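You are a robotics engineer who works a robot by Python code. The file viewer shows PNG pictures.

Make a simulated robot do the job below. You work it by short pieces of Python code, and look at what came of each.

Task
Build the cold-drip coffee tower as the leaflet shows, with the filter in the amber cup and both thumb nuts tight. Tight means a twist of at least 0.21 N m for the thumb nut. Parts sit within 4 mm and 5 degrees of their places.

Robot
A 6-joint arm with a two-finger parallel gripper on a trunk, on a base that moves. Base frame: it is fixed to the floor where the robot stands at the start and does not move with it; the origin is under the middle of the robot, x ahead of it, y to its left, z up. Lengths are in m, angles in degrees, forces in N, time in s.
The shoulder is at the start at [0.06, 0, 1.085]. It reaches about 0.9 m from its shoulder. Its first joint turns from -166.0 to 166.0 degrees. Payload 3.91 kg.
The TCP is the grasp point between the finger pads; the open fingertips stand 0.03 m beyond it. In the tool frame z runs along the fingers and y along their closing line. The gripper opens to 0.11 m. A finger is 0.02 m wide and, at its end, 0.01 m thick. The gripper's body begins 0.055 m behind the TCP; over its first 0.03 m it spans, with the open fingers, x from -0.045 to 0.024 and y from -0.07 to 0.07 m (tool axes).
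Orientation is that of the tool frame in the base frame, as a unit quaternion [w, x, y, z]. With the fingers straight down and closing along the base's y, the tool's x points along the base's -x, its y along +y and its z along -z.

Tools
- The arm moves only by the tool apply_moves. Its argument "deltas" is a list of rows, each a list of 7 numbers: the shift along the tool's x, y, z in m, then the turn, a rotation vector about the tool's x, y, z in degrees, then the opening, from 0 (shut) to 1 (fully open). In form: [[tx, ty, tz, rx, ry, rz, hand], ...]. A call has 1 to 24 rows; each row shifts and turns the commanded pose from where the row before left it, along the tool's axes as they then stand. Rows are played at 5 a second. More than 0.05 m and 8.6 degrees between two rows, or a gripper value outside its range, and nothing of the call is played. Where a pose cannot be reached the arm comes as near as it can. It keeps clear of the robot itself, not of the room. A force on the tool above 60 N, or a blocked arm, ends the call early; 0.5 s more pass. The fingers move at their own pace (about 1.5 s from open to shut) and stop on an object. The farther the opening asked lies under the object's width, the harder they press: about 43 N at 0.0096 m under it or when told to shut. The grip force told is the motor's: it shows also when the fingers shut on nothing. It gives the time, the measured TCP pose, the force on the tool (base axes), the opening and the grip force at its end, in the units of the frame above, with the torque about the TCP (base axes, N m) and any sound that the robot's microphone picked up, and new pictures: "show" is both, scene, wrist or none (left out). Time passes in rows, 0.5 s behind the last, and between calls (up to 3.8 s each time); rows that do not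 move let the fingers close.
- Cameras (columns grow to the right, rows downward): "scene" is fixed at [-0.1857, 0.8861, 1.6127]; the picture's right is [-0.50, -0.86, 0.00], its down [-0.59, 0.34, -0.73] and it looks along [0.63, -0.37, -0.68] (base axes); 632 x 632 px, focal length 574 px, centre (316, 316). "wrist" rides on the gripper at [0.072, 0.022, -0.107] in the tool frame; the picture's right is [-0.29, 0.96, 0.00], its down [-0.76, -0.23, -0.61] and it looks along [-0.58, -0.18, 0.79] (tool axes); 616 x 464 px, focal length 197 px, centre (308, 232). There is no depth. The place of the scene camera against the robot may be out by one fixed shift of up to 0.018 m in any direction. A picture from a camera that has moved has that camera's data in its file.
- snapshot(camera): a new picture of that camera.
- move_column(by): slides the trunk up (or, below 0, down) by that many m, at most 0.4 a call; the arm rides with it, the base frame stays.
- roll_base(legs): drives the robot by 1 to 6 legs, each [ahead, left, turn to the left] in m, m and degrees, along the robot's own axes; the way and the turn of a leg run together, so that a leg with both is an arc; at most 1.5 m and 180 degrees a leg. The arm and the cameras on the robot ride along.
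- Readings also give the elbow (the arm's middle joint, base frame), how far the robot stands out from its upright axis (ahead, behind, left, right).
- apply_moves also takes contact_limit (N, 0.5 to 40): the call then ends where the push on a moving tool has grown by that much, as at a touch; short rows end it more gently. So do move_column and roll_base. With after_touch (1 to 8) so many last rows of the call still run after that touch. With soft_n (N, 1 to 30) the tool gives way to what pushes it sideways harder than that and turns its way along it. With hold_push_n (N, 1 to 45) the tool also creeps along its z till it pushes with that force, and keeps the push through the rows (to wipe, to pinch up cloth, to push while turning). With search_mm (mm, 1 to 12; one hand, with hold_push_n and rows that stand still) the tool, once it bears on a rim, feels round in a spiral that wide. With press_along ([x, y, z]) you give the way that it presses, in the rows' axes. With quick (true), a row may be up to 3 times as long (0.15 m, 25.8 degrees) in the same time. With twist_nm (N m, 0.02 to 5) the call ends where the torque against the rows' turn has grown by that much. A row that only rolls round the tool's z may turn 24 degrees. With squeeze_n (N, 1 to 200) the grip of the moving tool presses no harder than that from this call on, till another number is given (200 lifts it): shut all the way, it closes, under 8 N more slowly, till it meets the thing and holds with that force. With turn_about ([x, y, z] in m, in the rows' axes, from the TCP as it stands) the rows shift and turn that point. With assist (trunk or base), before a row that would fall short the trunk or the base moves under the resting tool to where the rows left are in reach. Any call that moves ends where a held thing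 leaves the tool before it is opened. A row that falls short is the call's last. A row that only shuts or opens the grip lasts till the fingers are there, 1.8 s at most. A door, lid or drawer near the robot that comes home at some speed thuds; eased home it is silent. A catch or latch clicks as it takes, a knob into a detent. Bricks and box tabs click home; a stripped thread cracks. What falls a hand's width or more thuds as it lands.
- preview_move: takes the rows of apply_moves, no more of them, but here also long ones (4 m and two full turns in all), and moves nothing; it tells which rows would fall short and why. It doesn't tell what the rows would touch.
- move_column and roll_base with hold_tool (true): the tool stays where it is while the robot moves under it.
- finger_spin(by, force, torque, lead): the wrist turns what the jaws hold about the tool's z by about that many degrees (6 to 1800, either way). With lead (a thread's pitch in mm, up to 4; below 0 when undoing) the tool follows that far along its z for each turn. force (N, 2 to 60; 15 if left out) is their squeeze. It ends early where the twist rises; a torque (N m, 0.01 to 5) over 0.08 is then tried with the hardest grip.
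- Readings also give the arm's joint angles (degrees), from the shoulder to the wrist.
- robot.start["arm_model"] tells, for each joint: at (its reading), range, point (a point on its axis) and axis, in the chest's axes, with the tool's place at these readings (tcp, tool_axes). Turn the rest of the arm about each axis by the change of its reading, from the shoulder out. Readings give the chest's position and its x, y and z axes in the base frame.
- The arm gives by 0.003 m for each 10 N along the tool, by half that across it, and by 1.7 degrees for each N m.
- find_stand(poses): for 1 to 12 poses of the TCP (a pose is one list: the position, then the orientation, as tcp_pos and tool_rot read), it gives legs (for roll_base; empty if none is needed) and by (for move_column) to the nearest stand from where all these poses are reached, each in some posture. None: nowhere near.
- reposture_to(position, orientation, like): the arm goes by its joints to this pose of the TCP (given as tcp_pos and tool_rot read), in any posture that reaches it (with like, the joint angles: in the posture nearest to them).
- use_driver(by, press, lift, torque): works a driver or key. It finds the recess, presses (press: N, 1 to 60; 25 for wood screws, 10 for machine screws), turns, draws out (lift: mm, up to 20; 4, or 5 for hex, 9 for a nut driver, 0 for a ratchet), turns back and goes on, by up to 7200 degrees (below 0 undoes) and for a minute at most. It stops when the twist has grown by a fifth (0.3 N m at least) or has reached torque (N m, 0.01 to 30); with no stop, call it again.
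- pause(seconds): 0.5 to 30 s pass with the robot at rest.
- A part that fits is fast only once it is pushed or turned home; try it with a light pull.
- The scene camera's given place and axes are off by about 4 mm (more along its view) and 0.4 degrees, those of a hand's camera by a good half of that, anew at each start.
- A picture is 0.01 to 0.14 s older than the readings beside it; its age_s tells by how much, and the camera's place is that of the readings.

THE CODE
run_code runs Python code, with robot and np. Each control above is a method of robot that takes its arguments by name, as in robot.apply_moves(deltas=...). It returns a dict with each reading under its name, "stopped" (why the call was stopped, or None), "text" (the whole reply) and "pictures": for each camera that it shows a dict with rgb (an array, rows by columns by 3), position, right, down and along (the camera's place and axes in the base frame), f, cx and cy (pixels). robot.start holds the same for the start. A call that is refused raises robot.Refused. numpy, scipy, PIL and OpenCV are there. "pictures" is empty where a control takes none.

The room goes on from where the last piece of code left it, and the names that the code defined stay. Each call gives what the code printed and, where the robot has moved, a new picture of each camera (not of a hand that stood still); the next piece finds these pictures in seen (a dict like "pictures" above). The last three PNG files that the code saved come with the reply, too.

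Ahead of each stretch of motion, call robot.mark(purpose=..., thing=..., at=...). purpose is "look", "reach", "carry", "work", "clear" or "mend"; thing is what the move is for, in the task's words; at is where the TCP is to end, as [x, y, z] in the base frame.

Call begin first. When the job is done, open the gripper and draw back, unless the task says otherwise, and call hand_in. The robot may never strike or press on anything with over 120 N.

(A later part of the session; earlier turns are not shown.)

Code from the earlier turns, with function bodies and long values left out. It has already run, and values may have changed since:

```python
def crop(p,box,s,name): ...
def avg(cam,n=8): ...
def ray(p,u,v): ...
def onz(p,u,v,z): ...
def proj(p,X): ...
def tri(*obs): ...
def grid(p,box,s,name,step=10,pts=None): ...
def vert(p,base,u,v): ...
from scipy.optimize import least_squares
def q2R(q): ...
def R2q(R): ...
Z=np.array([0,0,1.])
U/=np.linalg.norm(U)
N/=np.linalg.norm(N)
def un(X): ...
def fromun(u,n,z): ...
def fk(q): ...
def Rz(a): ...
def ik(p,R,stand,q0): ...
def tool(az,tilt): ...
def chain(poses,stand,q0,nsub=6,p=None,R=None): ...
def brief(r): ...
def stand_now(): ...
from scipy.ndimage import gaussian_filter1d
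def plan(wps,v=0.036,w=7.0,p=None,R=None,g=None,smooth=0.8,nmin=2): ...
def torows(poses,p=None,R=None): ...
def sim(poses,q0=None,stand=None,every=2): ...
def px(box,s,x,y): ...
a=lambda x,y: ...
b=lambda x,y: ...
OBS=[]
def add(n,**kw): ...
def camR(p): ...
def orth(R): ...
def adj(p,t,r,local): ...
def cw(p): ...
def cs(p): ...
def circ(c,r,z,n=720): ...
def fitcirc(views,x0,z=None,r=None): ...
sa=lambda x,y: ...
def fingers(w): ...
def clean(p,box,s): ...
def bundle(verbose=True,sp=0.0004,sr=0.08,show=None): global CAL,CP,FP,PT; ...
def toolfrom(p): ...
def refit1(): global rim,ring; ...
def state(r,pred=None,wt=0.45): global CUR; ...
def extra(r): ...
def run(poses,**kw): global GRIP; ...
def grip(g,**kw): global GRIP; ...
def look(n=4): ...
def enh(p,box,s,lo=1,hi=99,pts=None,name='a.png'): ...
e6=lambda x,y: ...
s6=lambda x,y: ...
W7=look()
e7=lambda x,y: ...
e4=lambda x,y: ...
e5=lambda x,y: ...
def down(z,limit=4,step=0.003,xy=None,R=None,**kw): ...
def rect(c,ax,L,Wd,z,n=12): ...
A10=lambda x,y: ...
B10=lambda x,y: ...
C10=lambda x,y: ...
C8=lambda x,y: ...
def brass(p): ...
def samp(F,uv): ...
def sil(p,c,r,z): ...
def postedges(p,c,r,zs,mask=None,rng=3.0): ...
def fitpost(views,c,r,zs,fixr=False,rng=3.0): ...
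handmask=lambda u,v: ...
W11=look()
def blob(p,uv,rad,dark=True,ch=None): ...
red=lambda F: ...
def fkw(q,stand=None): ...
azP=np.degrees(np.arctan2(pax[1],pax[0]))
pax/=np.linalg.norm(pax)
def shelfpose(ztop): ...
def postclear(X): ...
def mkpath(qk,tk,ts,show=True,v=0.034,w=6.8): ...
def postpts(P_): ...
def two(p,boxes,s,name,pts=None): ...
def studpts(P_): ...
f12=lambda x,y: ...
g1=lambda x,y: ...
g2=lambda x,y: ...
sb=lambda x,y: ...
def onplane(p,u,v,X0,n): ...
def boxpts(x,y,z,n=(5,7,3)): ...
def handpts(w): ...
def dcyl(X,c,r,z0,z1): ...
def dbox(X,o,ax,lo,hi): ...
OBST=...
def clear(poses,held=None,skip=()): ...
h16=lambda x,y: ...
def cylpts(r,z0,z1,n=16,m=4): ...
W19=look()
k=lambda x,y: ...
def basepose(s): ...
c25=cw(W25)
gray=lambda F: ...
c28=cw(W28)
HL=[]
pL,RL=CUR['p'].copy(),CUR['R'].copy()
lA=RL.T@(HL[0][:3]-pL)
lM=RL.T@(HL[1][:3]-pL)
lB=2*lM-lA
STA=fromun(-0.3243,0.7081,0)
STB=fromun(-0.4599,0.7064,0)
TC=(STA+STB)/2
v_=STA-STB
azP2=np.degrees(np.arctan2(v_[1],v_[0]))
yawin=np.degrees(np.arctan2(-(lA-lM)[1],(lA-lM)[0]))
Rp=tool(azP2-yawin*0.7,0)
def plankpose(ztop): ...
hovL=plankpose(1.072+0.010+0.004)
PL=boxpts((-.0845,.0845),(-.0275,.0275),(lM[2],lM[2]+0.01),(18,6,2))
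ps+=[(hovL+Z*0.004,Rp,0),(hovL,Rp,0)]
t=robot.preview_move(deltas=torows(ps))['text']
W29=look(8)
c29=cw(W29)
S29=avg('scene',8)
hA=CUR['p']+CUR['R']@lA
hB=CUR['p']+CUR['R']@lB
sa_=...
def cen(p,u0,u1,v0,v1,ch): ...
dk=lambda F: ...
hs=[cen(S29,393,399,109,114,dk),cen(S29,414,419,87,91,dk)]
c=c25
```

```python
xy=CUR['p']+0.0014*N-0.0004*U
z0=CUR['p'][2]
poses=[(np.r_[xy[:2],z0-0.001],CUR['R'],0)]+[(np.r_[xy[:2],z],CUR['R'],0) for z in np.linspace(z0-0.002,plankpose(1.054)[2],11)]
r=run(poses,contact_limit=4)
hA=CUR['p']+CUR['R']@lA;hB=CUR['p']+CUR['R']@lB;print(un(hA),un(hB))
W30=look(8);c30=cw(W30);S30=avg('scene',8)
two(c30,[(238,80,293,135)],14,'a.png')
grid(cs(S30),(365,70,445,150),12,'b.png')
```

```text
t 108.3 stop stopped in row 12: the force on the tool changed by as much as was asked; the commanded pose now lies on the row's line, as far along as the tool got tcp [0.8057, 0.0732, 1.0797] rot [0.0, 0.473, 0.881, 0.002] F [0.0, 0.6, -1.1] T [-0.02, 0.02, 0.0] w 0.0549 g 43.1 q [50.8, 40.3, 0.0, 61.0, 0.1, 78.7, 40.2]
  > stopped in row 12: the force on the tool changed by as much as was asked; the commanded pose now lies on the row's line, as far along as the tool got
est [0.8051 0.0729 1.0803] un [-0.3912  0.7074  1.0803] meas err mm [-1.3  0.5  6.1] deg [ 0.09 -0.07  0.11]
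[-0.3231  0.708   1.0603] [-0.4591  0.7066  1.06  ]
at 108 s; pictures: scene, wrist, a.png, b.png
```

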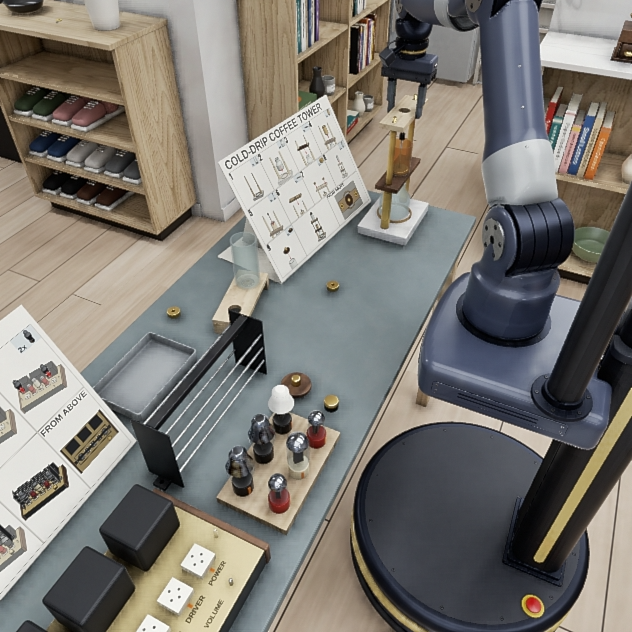

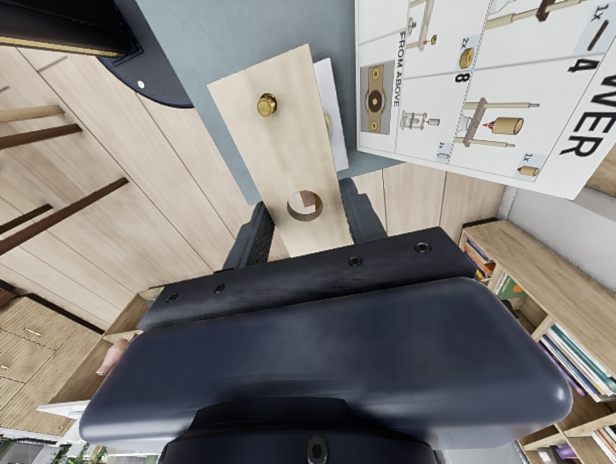

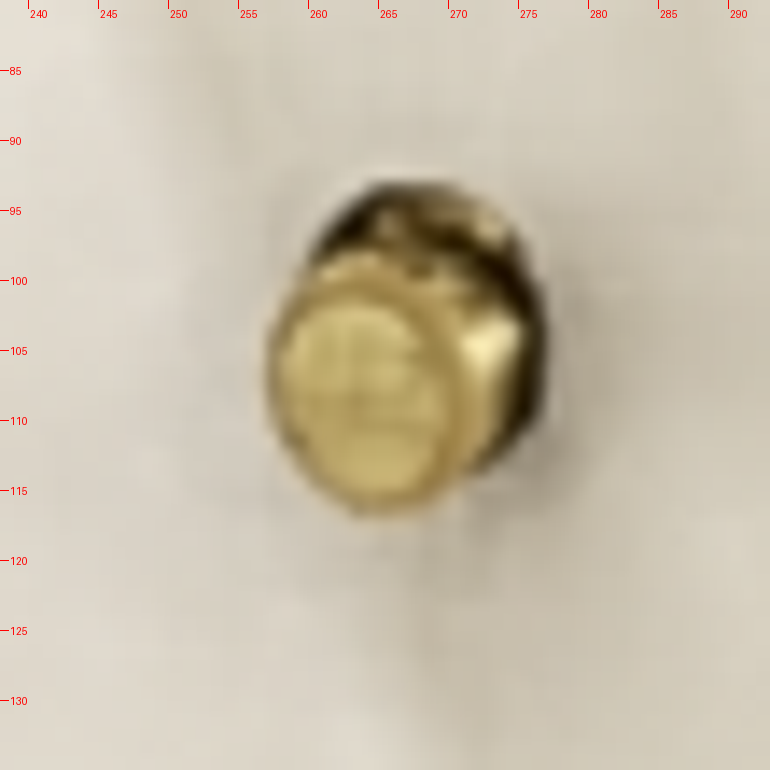

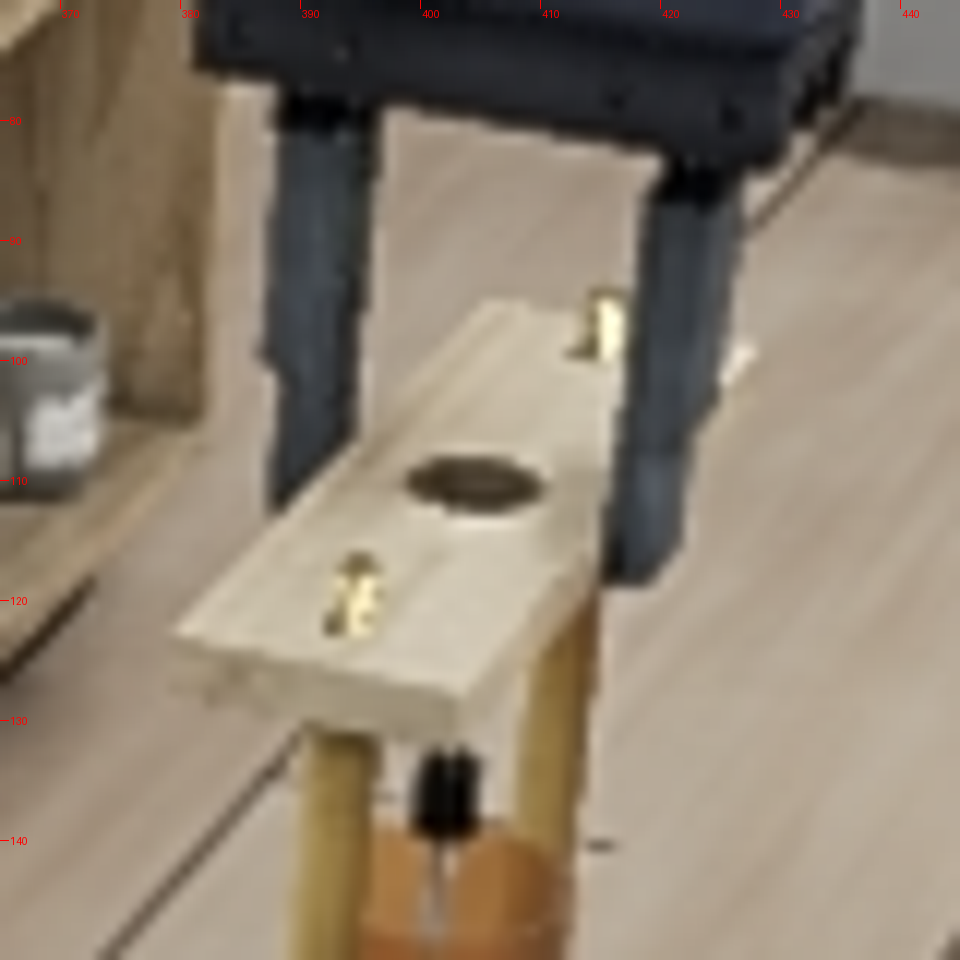

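```python
grid(W19,(120,95,260,205),9,'a.png')
two(W11,[(168,82,218,132)],14,'b.png');two(W7,[(58,178,98,218)],16,'c.png')
print(un(onz(c30,264,108.3,1.072)))
c19=cw(W19);print(proj(c19,np.array([STA+Z*z for z in np.arange(1.072,1.046,-0.005)])))
```

```text
[-0.324   0.7072  1.072 ]
[[149.0737 173.1082]
 [169.3129 161.3695]
 [184.9942 152.2743]
 [197.5016 145.02  ]
 [207.7101 139.0991]
 [216.2001 134.1749]]
at 108 s; pictures: a.png, b.png, c.png
```

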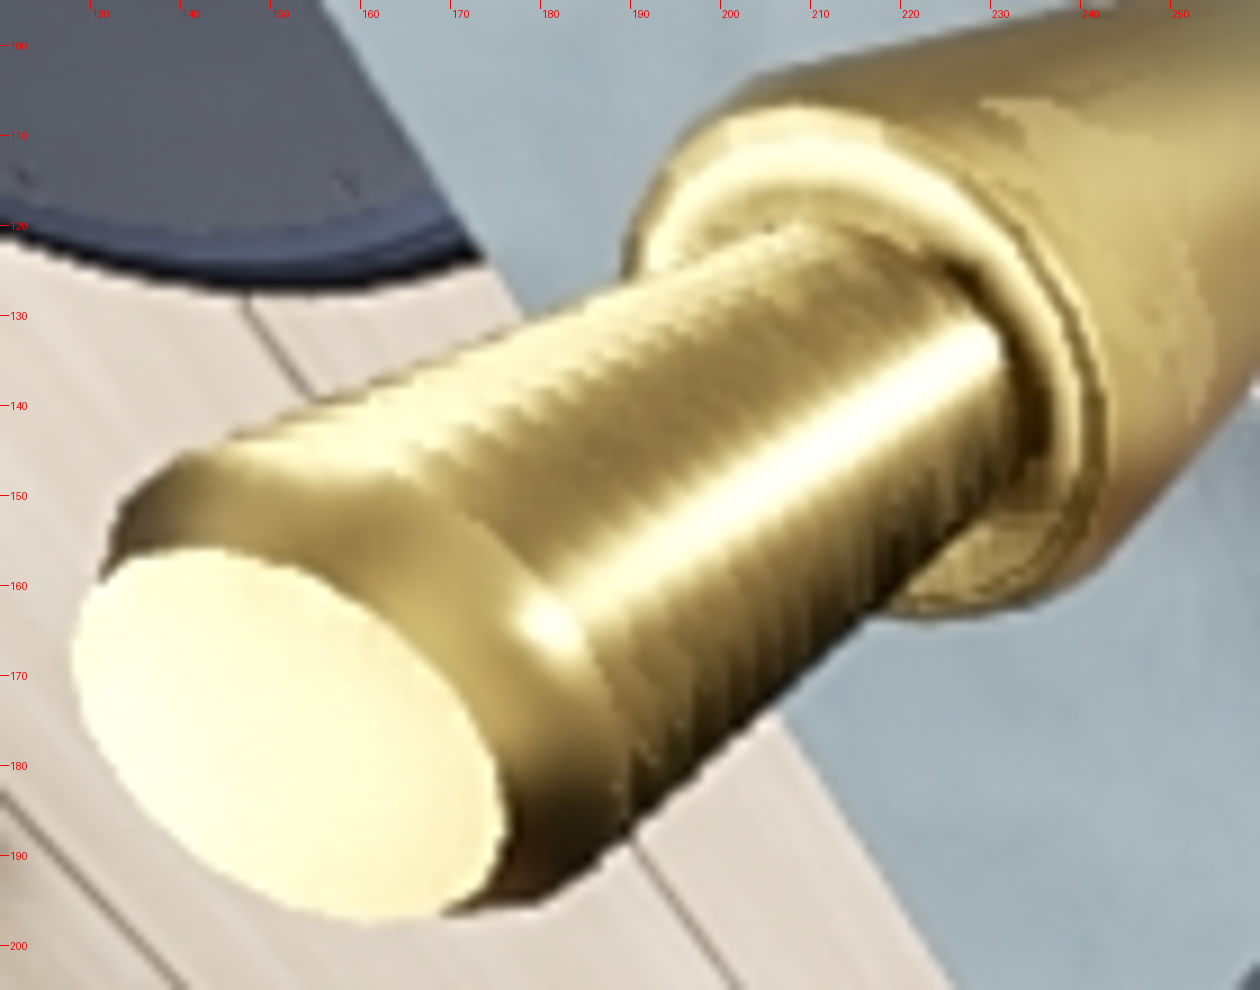

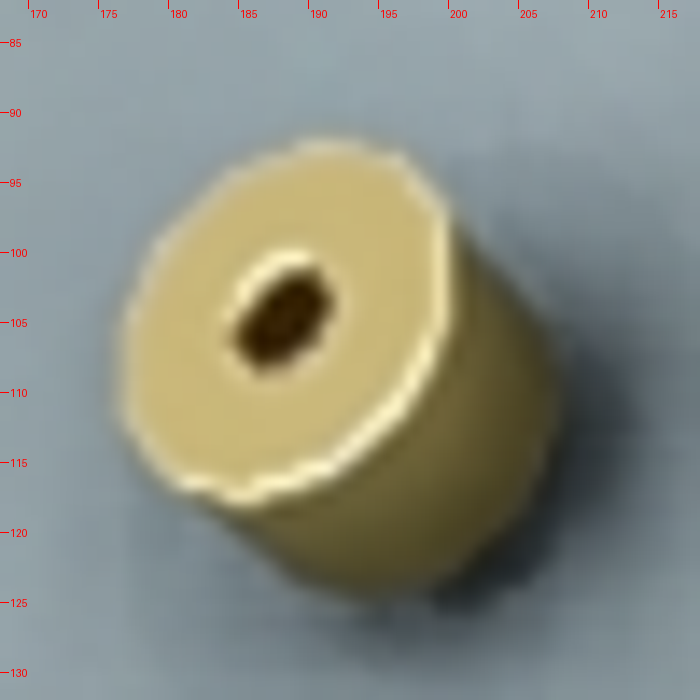

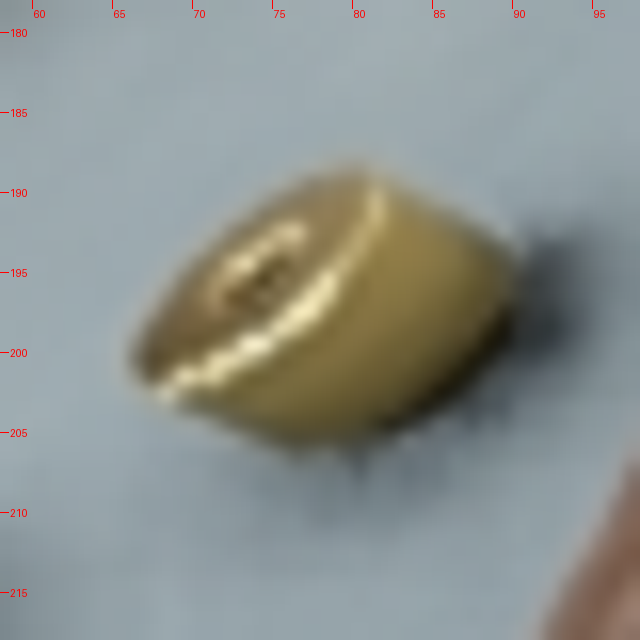

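```python
top=fitcirc([(c19,[px((120,95),9,*q) for q in [(72,660),(100,578),(200,548),(330,590),(440,680),(505,810),(470,900),(370,924),(230,875),(110,760)]])],np.r_[STA[:2],1.072,0.003],z=1.072)
zs=np.arange(1.068,1.053,-0.00005);G=W19['rgb'].astype(float).mean(2)
for ang in np.arange(-30,100,15):
    d=Rz(ang)@N*0.00395
    if (c19['position']-top[:3])[:2]@d[:2]<0: continue
    v=samp(G,proj(c19,np.array([np.r_[top[:2],z]+d for z in zs])));v=v-gaussian_filter1d(v,20)
    per=np.arange(0.7,2.5,0.01)*1e-3;A=np.array([abs((v*np.hanning(len(v))*np.exp(2j*np.pi*zs/p_)).sum()) for p_ in per]);print(ang,round(per[A.argmax()]*1e3,2),round(A.max()))
NUT1=np.r_[PT['nut1'][:2],0]
Rn=tool(300,0)
OBST['plank']=lambda X:dbox(X,TC,[pax,np.cross(Z,pax),Z],[-.085,-.028,1.0485],[.085,.028,1.059])
p0=CUR['p'];GRIP=0.068
ps=plan([(p0+Z*0.05,Rp,0.068),(fromun(-0.30,0.69,1.145),tool(140,0),0.06),(fromun(-0.15,0.70,1.06),tool(200,0),0.05),(NUT1+Z*0.93,tool(265,0),0.045),(NUT1+Z*0.835,Rn,0.045)],v=0.04,w=8.4,smooth=0.7)
print(len(ps));clear(ps);sim(ps,every=4)
```

```text
circle [0.7685 0.128  1.072  0.003 ] un [-0.325  0.708  1.072] rms 0.24
-30 1.24 229
-15 1.3 144
0 1.3 8
15 1.25 280
30 1.24 104
45 1.27 511
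60 1.86 90
75 1.52 351
90 2.49 552
25
{'postA': (0.039, 3), 'postB': (0.062, 0), 'glass': (0.077, 24), 'table': (0.044, 24), 'filter': (0.061, 0), 'plank': (0.006, 0)}
0 [-0.391  0.707  1.091] [51. 40.  0. 60.  0. 80. 40.] step 1 
4 [-0.295  0.692  1.138] [44. 25.  0. 74. -0. 81. 27.] step 6 
8 [-0.21   0.696  1.094] [35. 20.  0. 89. -0. 71.  3.] step 6 
12 [-0.14   0.706  1.042] [ 26.  20.   0.  99.  -0.  61. -20.] step 6 
16 [-0.103  0.726  0.976] [ 19.  28.   0. 102.  -0.  50. -47.] step 7 
20 [-0.078  0.74   0.902] [ 15.  38.   0. 103.  -0.  38. -76.] step 8 
24 [-0.078  0.74   0.835] [  15.   48.    0.  103.   -0.   29. -100.] step 2
at 108 s; pictures: none, as the robot has not moved
```

```python
robot.mark(purpose='clear',thing='light plank',at=(CUR['p']+Z*0.05).tolist())
grip(0.068)
Rn=tool(285,0);p0=CUR['p']
ps=plan([(p0+Z*0.05,Rp,0.068),(fromun(-0.30,0.69,1.145),tool(140,0),0.06),(fromun(-0.15,0.70,1.06),tool(200,0),0.05),(NUT1+Z*0.93,tool(258,0),0.045),(NUT1+Z*0.835,Rn,0.045)],v=0.04,w=8.4,smooth=0.7)
print(len(ps));assert len(ps)<=24
robot.mark(purpose='reach',thing='thumb nut',at=(NUT1+Z*0.7945).tolist())
run(ps)
W31=look(8);c31=cw(W31);S31=avg('scene',6)
grid(c31,(275,150,340,215),16,'a.png',pts=proj(c31,np.r_[circ(NUT1,0.013,0.7745,12),circ(NUT1,0.004,0.7745,8)]))
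grid(cs(S31),(360,85,450,250),7,'b.png')
```

```text
t 108.9 stop None tcp [0.8065, 0.0725, 1.0816] rot [0.0, 0.473, 0.881, 0.002] F [0.1, 0.4, -0.2] T [0.0, 0.04, -0.02] w 0.0679 g 0.0 q [50.8, 40.4, 0.0, 60.9, 0.1, 78.8, 40.2]
  > mean force: [-0.16, -0.27, 0.0]
est [0.8056 0.0728 1.0809]
23
t 114.3 stop None tcp [0.6572, 0.3504, 0.8326] rot [0.003, 0.792, -0.61, 0.0] F [1.5, -0.6, 1.3] T [0.0, -0.04, 0.01] w 0.0454 g 0.1 q [15.3, 48.7, 0.0, 102.6, -0.2, 29.0, -85.4]
est [0.657  0.351  0.8339] un [-0.078   0.7408  0.8339] meas err mm [ 1.3  0.  -2. ] deg [-0.16  0.15 -0.08]
at 114 s; pictures: scene, wrist, a.png, b.png
```

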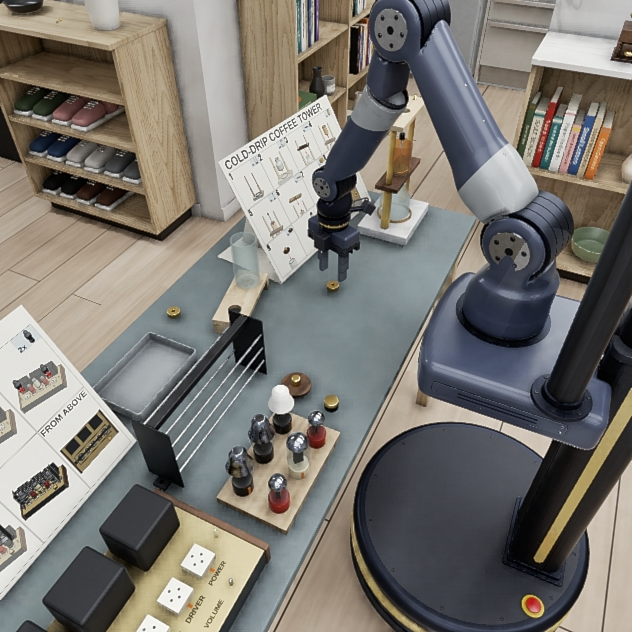

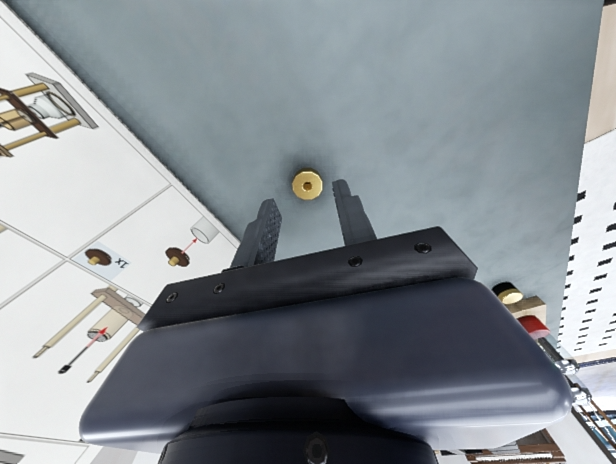

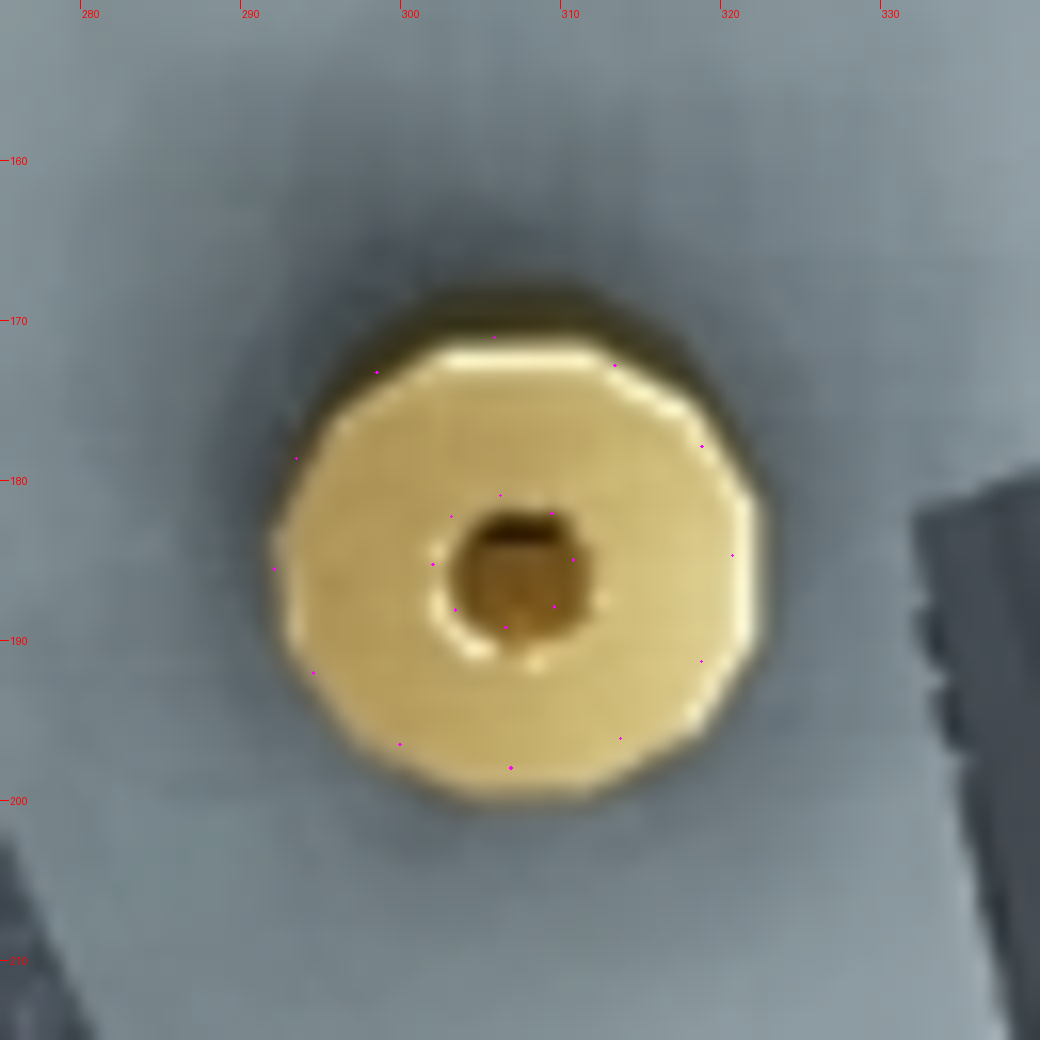

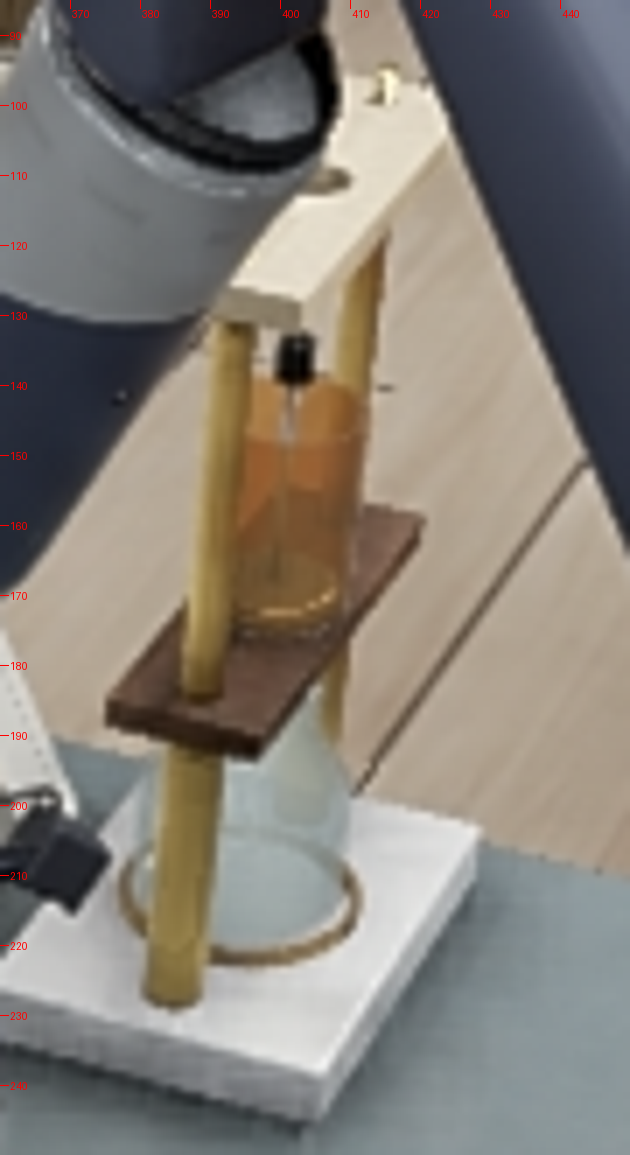

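```python
def nutfit(c,uv,z,rad):
    F=c['rgb'].astype(float);B=F[...,0]*0.6+F[...,1]*0.4-F[...,2]*0.75
    c0=onz(c,*uv,z);th=np.radians(np.arange(0,360,3));s=np.arange(0.009,0.017,0.00005)
    D=np.stack([np.cos(th),np.sin(th),0*th],1);V=samp(B,proj(c,c0+D[:,None]*s[None,:,None]))
    g=-gaussian_filter1d(V,8,axis=1,order=1);P=c0+D*s[g.argmax(1)][:,None]
    def f(x):
        d=P[:,:2]-x[:2];a_=np.arctan2(d[:,1],d[:,0]);k=(a_-x[3]+np.pi/12)%(np.pi/6)-np.pi/12
        return (np.linalg.norm(d,axis=1)*np.cos(k)-x[2])*1000
    best=min((least_squares(f,[c0[0],c0[1],0.0135,a0],loss='cauchy',f_scale=0.15,x_scale=[1e-3,1e-3,1e-3,0.1]) for a0 in (0,0.17,0.35)),key=lambda s:s.cost)
    x=best.x;print('nut',x[:3],'flat az',(np.degrees(x[3])%30).round(1),'mad',np.median(np.abs(best.fun)).round(2),'hole',c0);return x,c0
x,c0=nutfit(c31,(307.4,186.2),0.7745,15)
print(tri((c31,307.4,186.2),*[(CP[o[1]],o[2],o[3]) for o in OBS if o[0]=='nut1']))
azn=298+((np.degrees(x[3])-298+15)%30-15);print(azn)
Rn=tool(azn,0);GN=np.r_[(x[:2]+c0[:2])/2,0.7942]
run(plan([(GN+Z*0.012,Rn,0.042),(GN,Rn,0.04)],v=0.014,w=5))
W32=look(8);c32=cw(W32)
grid(c32,(270,175,345,245),14,'a.png',pts=proj(c32,np.r_[circ(CUR['p'],0.0137,0.7745,12),circ(CUR['p'],0.004,0.7745,8)]))
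```

```text
nut [0.6554 0.352  0.0136] flat az 1.7 mad 0.08 hole [0.6555 0.352  0.7745]
(array([0.6562, 0.3512, 0.7743]), array([0.0011, 0.0004, 0.001 , 0.0001, 0.0003, 0.0003, 0.0006]))
301.68359256022524
t 116.0 stop None tcp [0.657, 0.3519, 0.7938] rot [0.002, 0.873, -0.487, 0.002] F [0.2, 0.2, -0.1] T [-0.01, 0.01, -0.01] w 0.04 g 0.2 q [15.0, 54.8, 0.0, 101.7, -0.5, 23.5, -101.8]
est [0.6561 0.3522 0.7939] un [-0.0764  0.7408  0.7939] meas err mm [ 1.2  0.4 -0.6] deg [-0.14 -0.03  0.02]
at 116 s; pictures: scene, wrist, a.png
```

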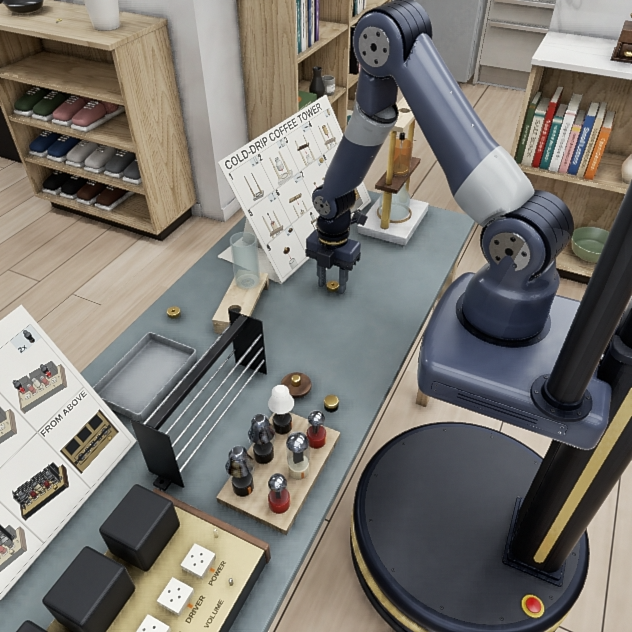

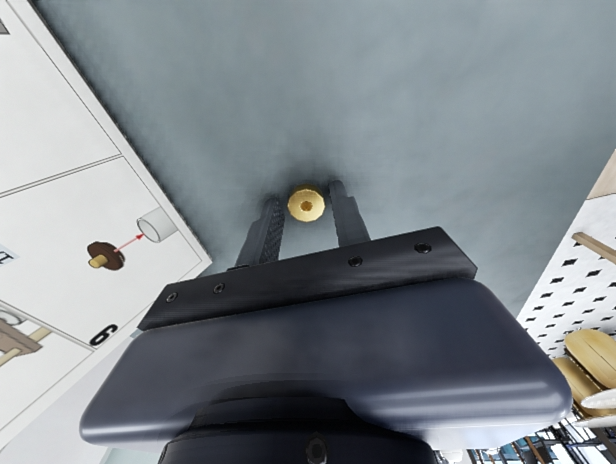

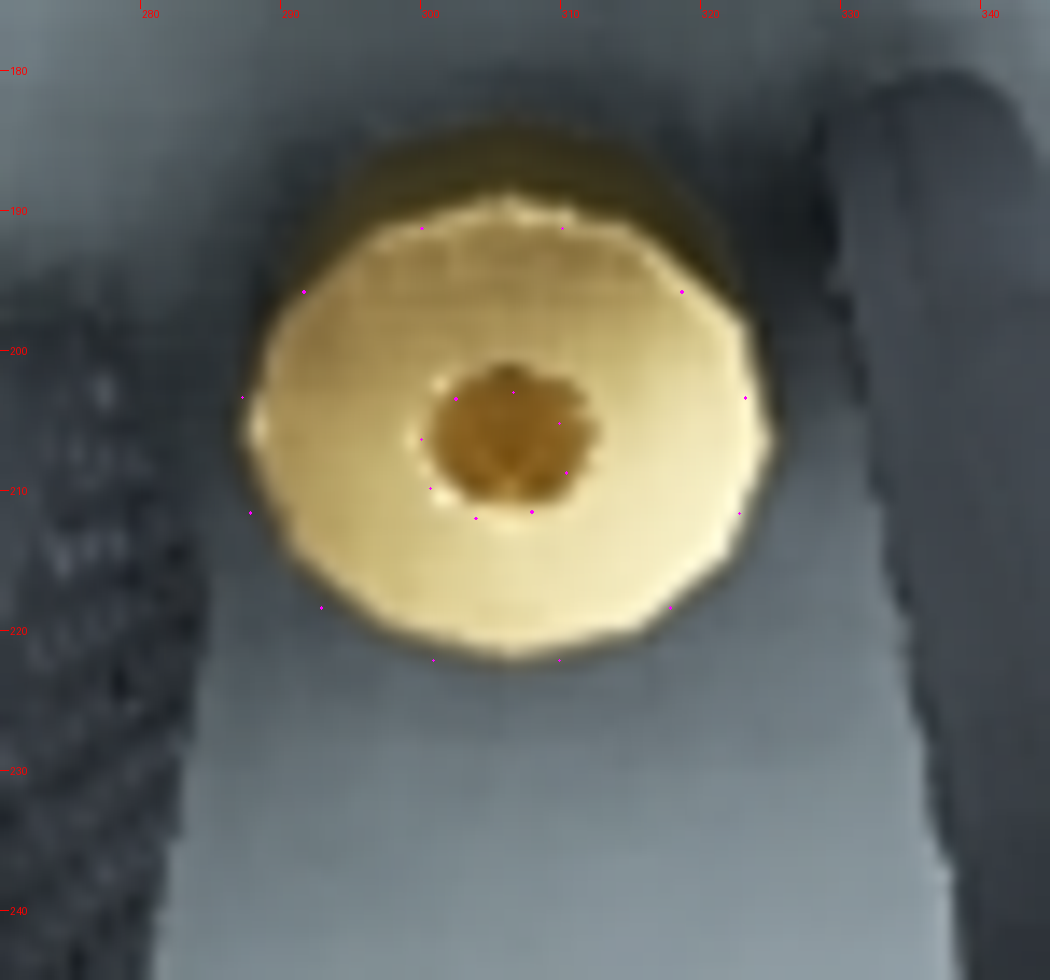

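```python
for z in (0.7735,0.7745,0.7755):
    x1,_=nutfit(c31,(307.4,186.2),z,15);x2,_=nutfit(c32,(306.5,206.1),z,15)
    print(z,'in tool',(CUR['R'].T@(np.r_[x2[:2],z]-CUR['p'])*1000).round(2),x1[2]*1000,x2[2]*1000)
```

```text
nut [0.6554 0.3525 0.0137] flat az 1.7 mad 0.08 hole [0.6555 0.3525 0.7735]
nut [0.6555 0.3516 0.0136] flat az 0.0 mad 0.07 hole [0.6554 0.3513 0.7735]
0.7735 in tool [ 0.15  0.86 20.39] 13.72831233221805 13.605754873655538
nut [0.6554 0.352  0.0136] flat az 1.7 mad 0.08 hole [0.6555 0.352  0.7745]
nut [0.6556 0.351  0.0135] flat az 0.0 mad 0.07 hole [0.6556 0.3508 0.7745]
0.7745 in tool [ 0.71  1.04 19.39] 13.644474727363388 13.500936905342598
nut [0.6554 0.3516 0.0136] flat az 1.5 mad 0.08 hole [0.6555 0.3516 0.7755]
nut [0.6558 0.3505 0.0134] flat az 30.0 mad 0.07 hole [0.6557 0.3502 0.7755]
0.7755 in tool [ 1.26  1.21 18.39] 13.565228703505184 13.394321358705177
at 116 s; pictures: none, as the robot has not moved
```

```python
pred=(CUR['p']+CUR['R']@np.array([0.0005,0.0008,0]),CUR['R'])
r=robot.apply_moves(deltas=[[0.0005,0.0008,0,0,0,0,0.04/0.11],[0,0,0,0,0,0,0]],squeeze_n=30);state(r,pred);GRIP=0;brief(r);extra(r);print(CUR['p'])
W33=look(8);c33=cw(W33)
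x2,_=nutfit(c33,(305.3,207),0.7744,15);nT=CUR['R'].T@(np.r_[x2[:2],0.7744]-CUR['p']);print(nT*1000)
grid(c33,(270,175,345,245),14,'a.png',pts=proj(c33,np.r_[circ(CUR['p'],0.0137,0.7745,12),circ(CUR['p'],0.004,0.7745,8)]))
pN,RN=CUR['p'].copy(),CUR['R'].copy();nutH=pN[2]-0.761
stand=stand_now();qB,e=ik(STB+Z*(1.072+nutH),tool(315,0),stand,[55,45,0,50,0,85,-150]);print(qB)
```

```text
t 117.3 stop None tcp [0.656, 0.3513, 0.7941] rot [-0.003, 0.873, -0.488, 0.001] F [0.1, 0.0, 1.8] T [-0.03, 0.0, 0.0] w 0.0266 g 25.4 q [15.4, 54.7, 0.0, 102.0, 0.3, 23.0, -102.8]
[0.6556 0.3514 0.7939]
nut [0.6555 0.3515 0.0135] flat az 0.3 mad 0.13 hole [0.6558 0.351  0.7744]
[-0.1185  0.1003 19.5037]
[  54.9334   48.8813    0.       42.5145   -0.0471   88.6016 -155.5366]
at 117 s; pictures: scene, wrist, a.png
```

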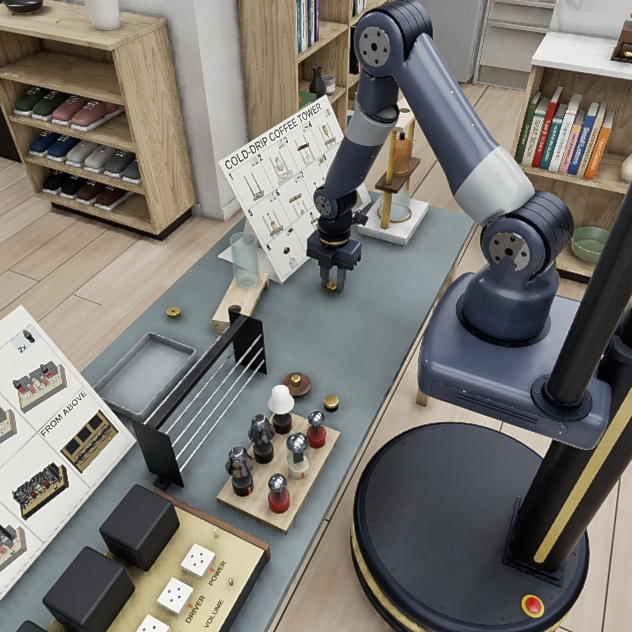

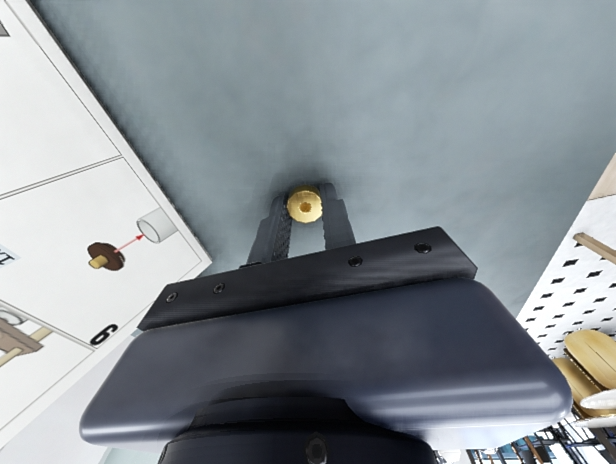

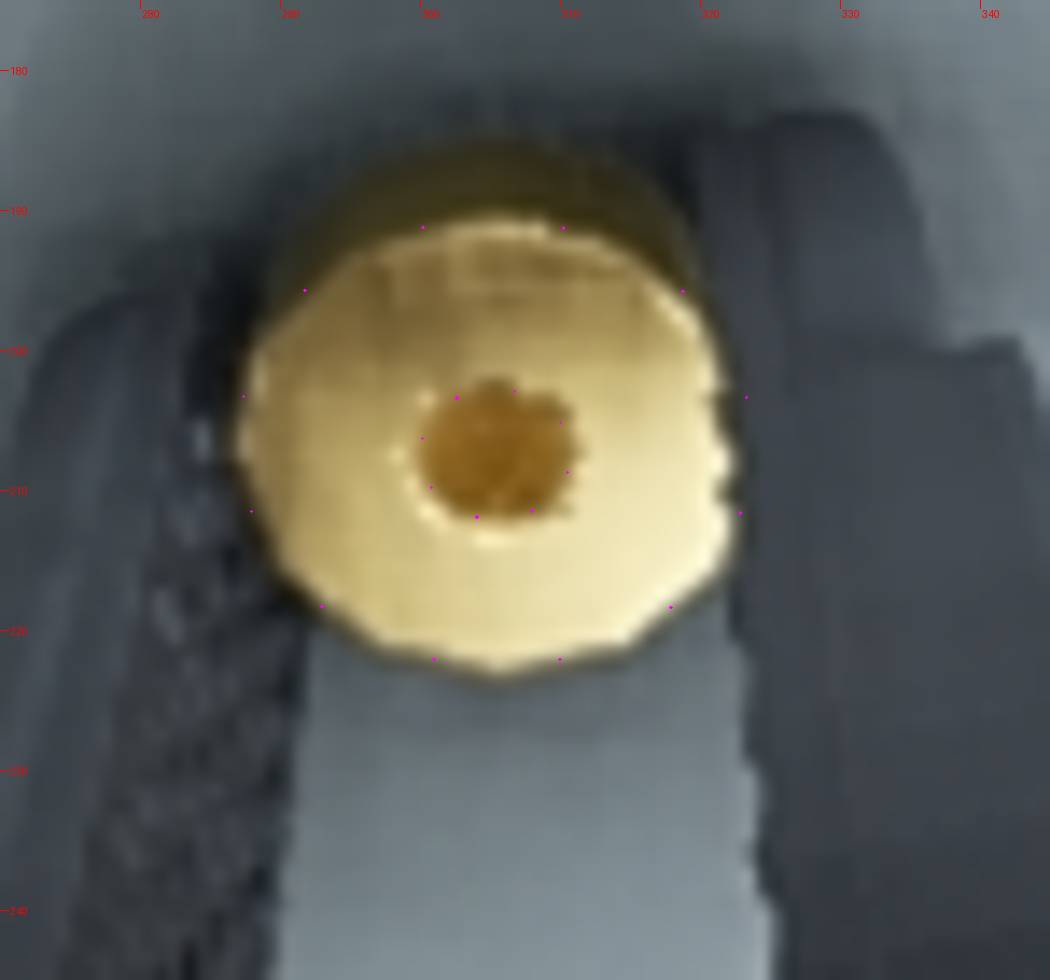

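```python
RB=tool(315,0)
hovB=STB+Z*(1.072+nutH+0.022)-RB[:,0]*0.014
NP_=cylpts(0.014,0.02,nutH,m=2)
robot.mark(purpose='carry',thing='thumb nut',at=(STB+Z*(1.072+nutH)).tolist())
ps=plan([(pN+Z*0.08,RN,0),(fromun(-0.19,0.72,1.09),tool(308,0),0),(fromun(-0.29,0.712,1.145),tool(312,0),0),(fromun(-0.41,0.705,1.14),RB,0),(hovB,RB,0)],v=0.04,smooth=0.7)
print(len(ps));clear(ps,held=(NP_,0.027),skip=('table',));sim(ps,every=6)
t=robot.preview_move(deltas=torows(ps))['text'];print(t);assert 'every row' in t
run(ps)
W34=look(8);c34=cw(W34);S34=avg('scene',6)
grid(c34,(270,140,345,230),12,'a.png',pts=proj(c34,np.r_[circ(STB,0.003,1.072,8),circ(STB,0.0046,1.059,8)]))
grid(cs(S34),(385,60,445,125),14,'b.png',pts=proj(cs(S34),np.r_[circ(CUR['p'],0.0137,CUR['p'][2]-0.0195,12)]))
```

```text
17
{'postA': (0.037, 11), 'postB': (0.021, 16), 'leaflet': (0.074, 0), 'glass': (0.077, 0), 'plank': (0.035, 16)}
0 [-0.077  0.74   0.805] [  15.   53.    0.  102.   -0.   24. -102.] step 1 
6 [-0.15   0.727  1.014] [  26.   26.    0.   97.   -0.   57. -117.] step 6 
12 [-0.329  0.71   1.143] [  46.   31.    0.   65.   -0.   84. -144.] step 6 
16 [-0.446  0.704  1.127] [  54.   46.    0.   44.   -0.   90. -155.] step 2 
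every row is in reach
t 121.2 stop None tcp [0.8334, 0.022, 1.1279] rot [-0.002, 0.923, -0.385, -0.001] F [0.6, 0.9, -1.2] T [0.01, -0.01, 0.0] w 0.0266 g 25.0 q [54.9, 45.9, 0.0, 43.5, 0.2, 90.7, -155.3]
est [0.8325 0.0223 1.1279] un [-0.4485  0.7017  1.1279] meas err mm [-0.4 -3.1  1. ] deg [ 0.25  0.05 -0.07]
at 121 s; pictures: scene, wrist, a.png, b.png
```

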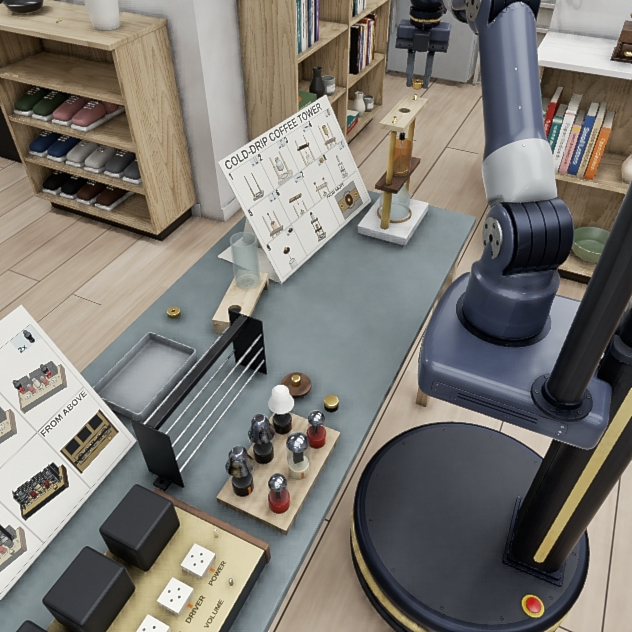

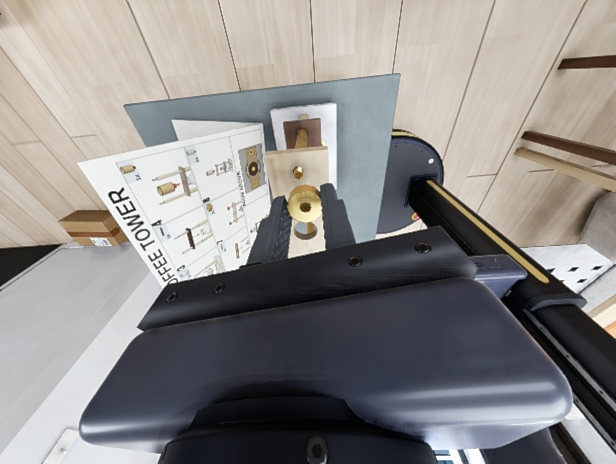

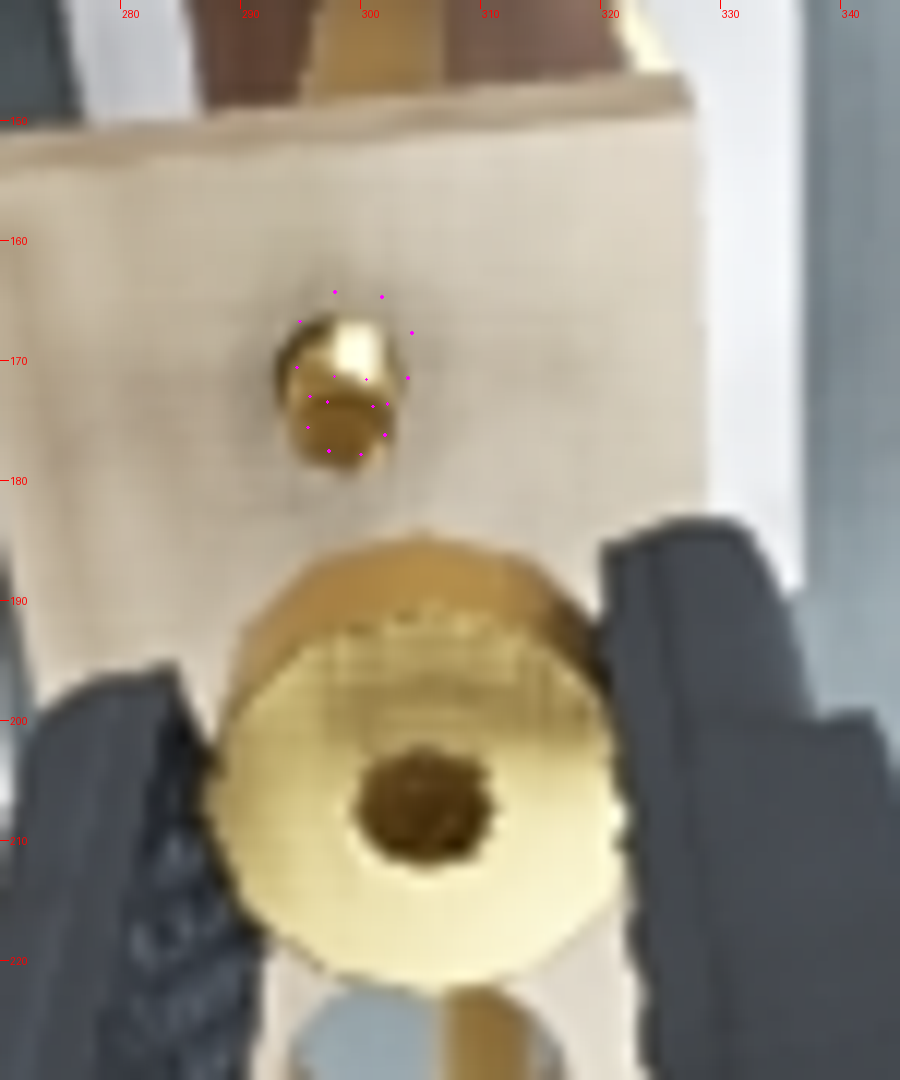

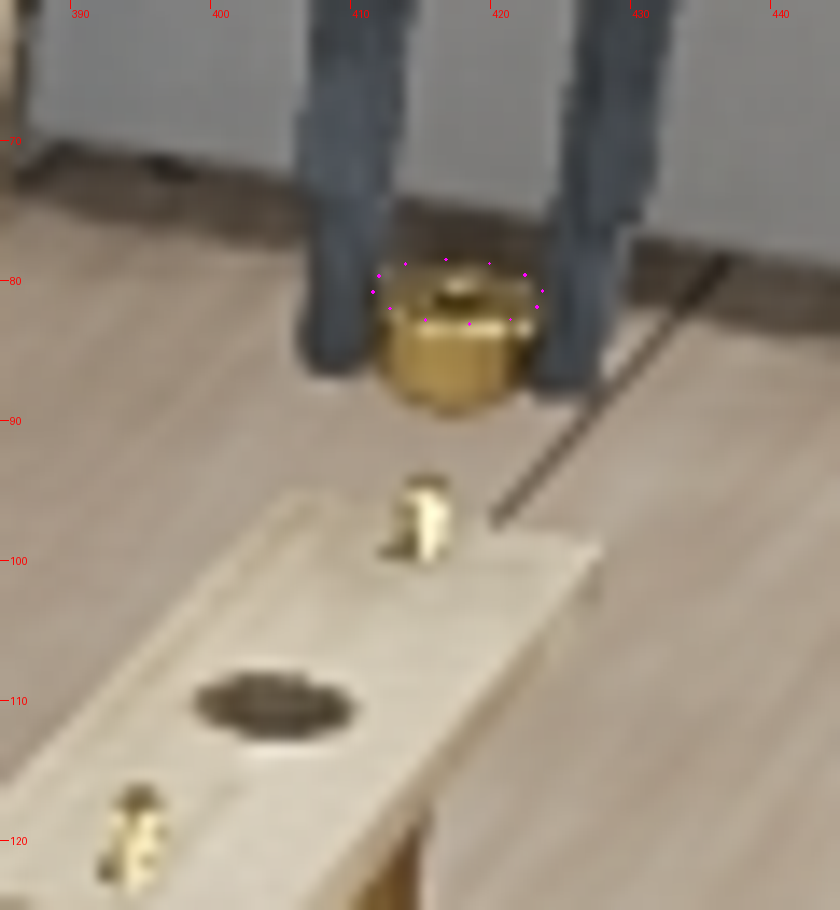

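```python
sB=onz(c34,298.3,175.9,1.072);print(un(sB),tri((c34,298.3,175.9),(CP['S'],415.4,94.8)),CUR['R'].T@(sB-CUR['p']))
zT=1.072+nutH
run(plan([(np.r_[sB[:2],zT+0.008],RB,0),(np.r_[sB[:2],zT+0.004],RB,0)],v=0.01))
r=down(zT-0.007,3,step=0.0015,xy=sB,R=RB)
print('nut bottom z',CUR['p'][2]-nutH)
W35=look(8);c35=cw(W35);S35=avg('scene',8)
grid(c35,(270,150,345,240),12,'a.png',pts=proj(c35,np.r_[circ(sB,0.003,1.072,8)]))
grid(cs(S35),(385,60,445,125),14,'b.png')
```

```text
[-0.4589  0.7071  1.072 ] (array([0.8425, 0.0164, 1.072 ]), array([0.0004, 0.0004])) [ 0.0114 -0.0033  0.0558]
t 123.0 stop None tcp [0.842, 0.0187, 1.1092] rot [0.004, 0.923, -0.384, 0.002] F [-0.3, -0.9, -0.6] T [0.01, -0.02, -0.01] w 0.0266 g 25.3 q [54.8, 48.0, 0.0, 43.1, -0.4, 88.7, -155.1]
est [0.8418 0.018  1.1088] un [-0.4573  0.707   1.1088] meas err mm [-1.8  2.2 -0.2] deg [-0.23 -0.02 -0.06]
t 124.0 stop stopped in row 2: the force on the tool changed by as much as was asked; the commanded pose now lies on the row's line, as far along as the tool got tcp [0.8422, 0.019, 1.109] rot [0.004, 0.923, -0.384, 0.001] F [0.3, 0.4, -0.2] T [0.0, 0.0, 0.0] w 0.0266 g 25.0 q [54.7, 48.1, 0.0, 43.1, -0.4, 88.7, -155.1]
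  > stopped in row 2: the force on the tool changed by as much as was asked; the commanded pose now lies on the row's line, as far along as the tool got
est [0.8412 0.0192 1.1086] un [-0.4559  0.7072  1.1086] meas err mm [-1.6  2.5 10.7] deg [-0.4   0.03 -0.1 ]
nut bottom z 1.0756518265398127
at 124 s; pictures: scene, wrist, a.png, b.png
```

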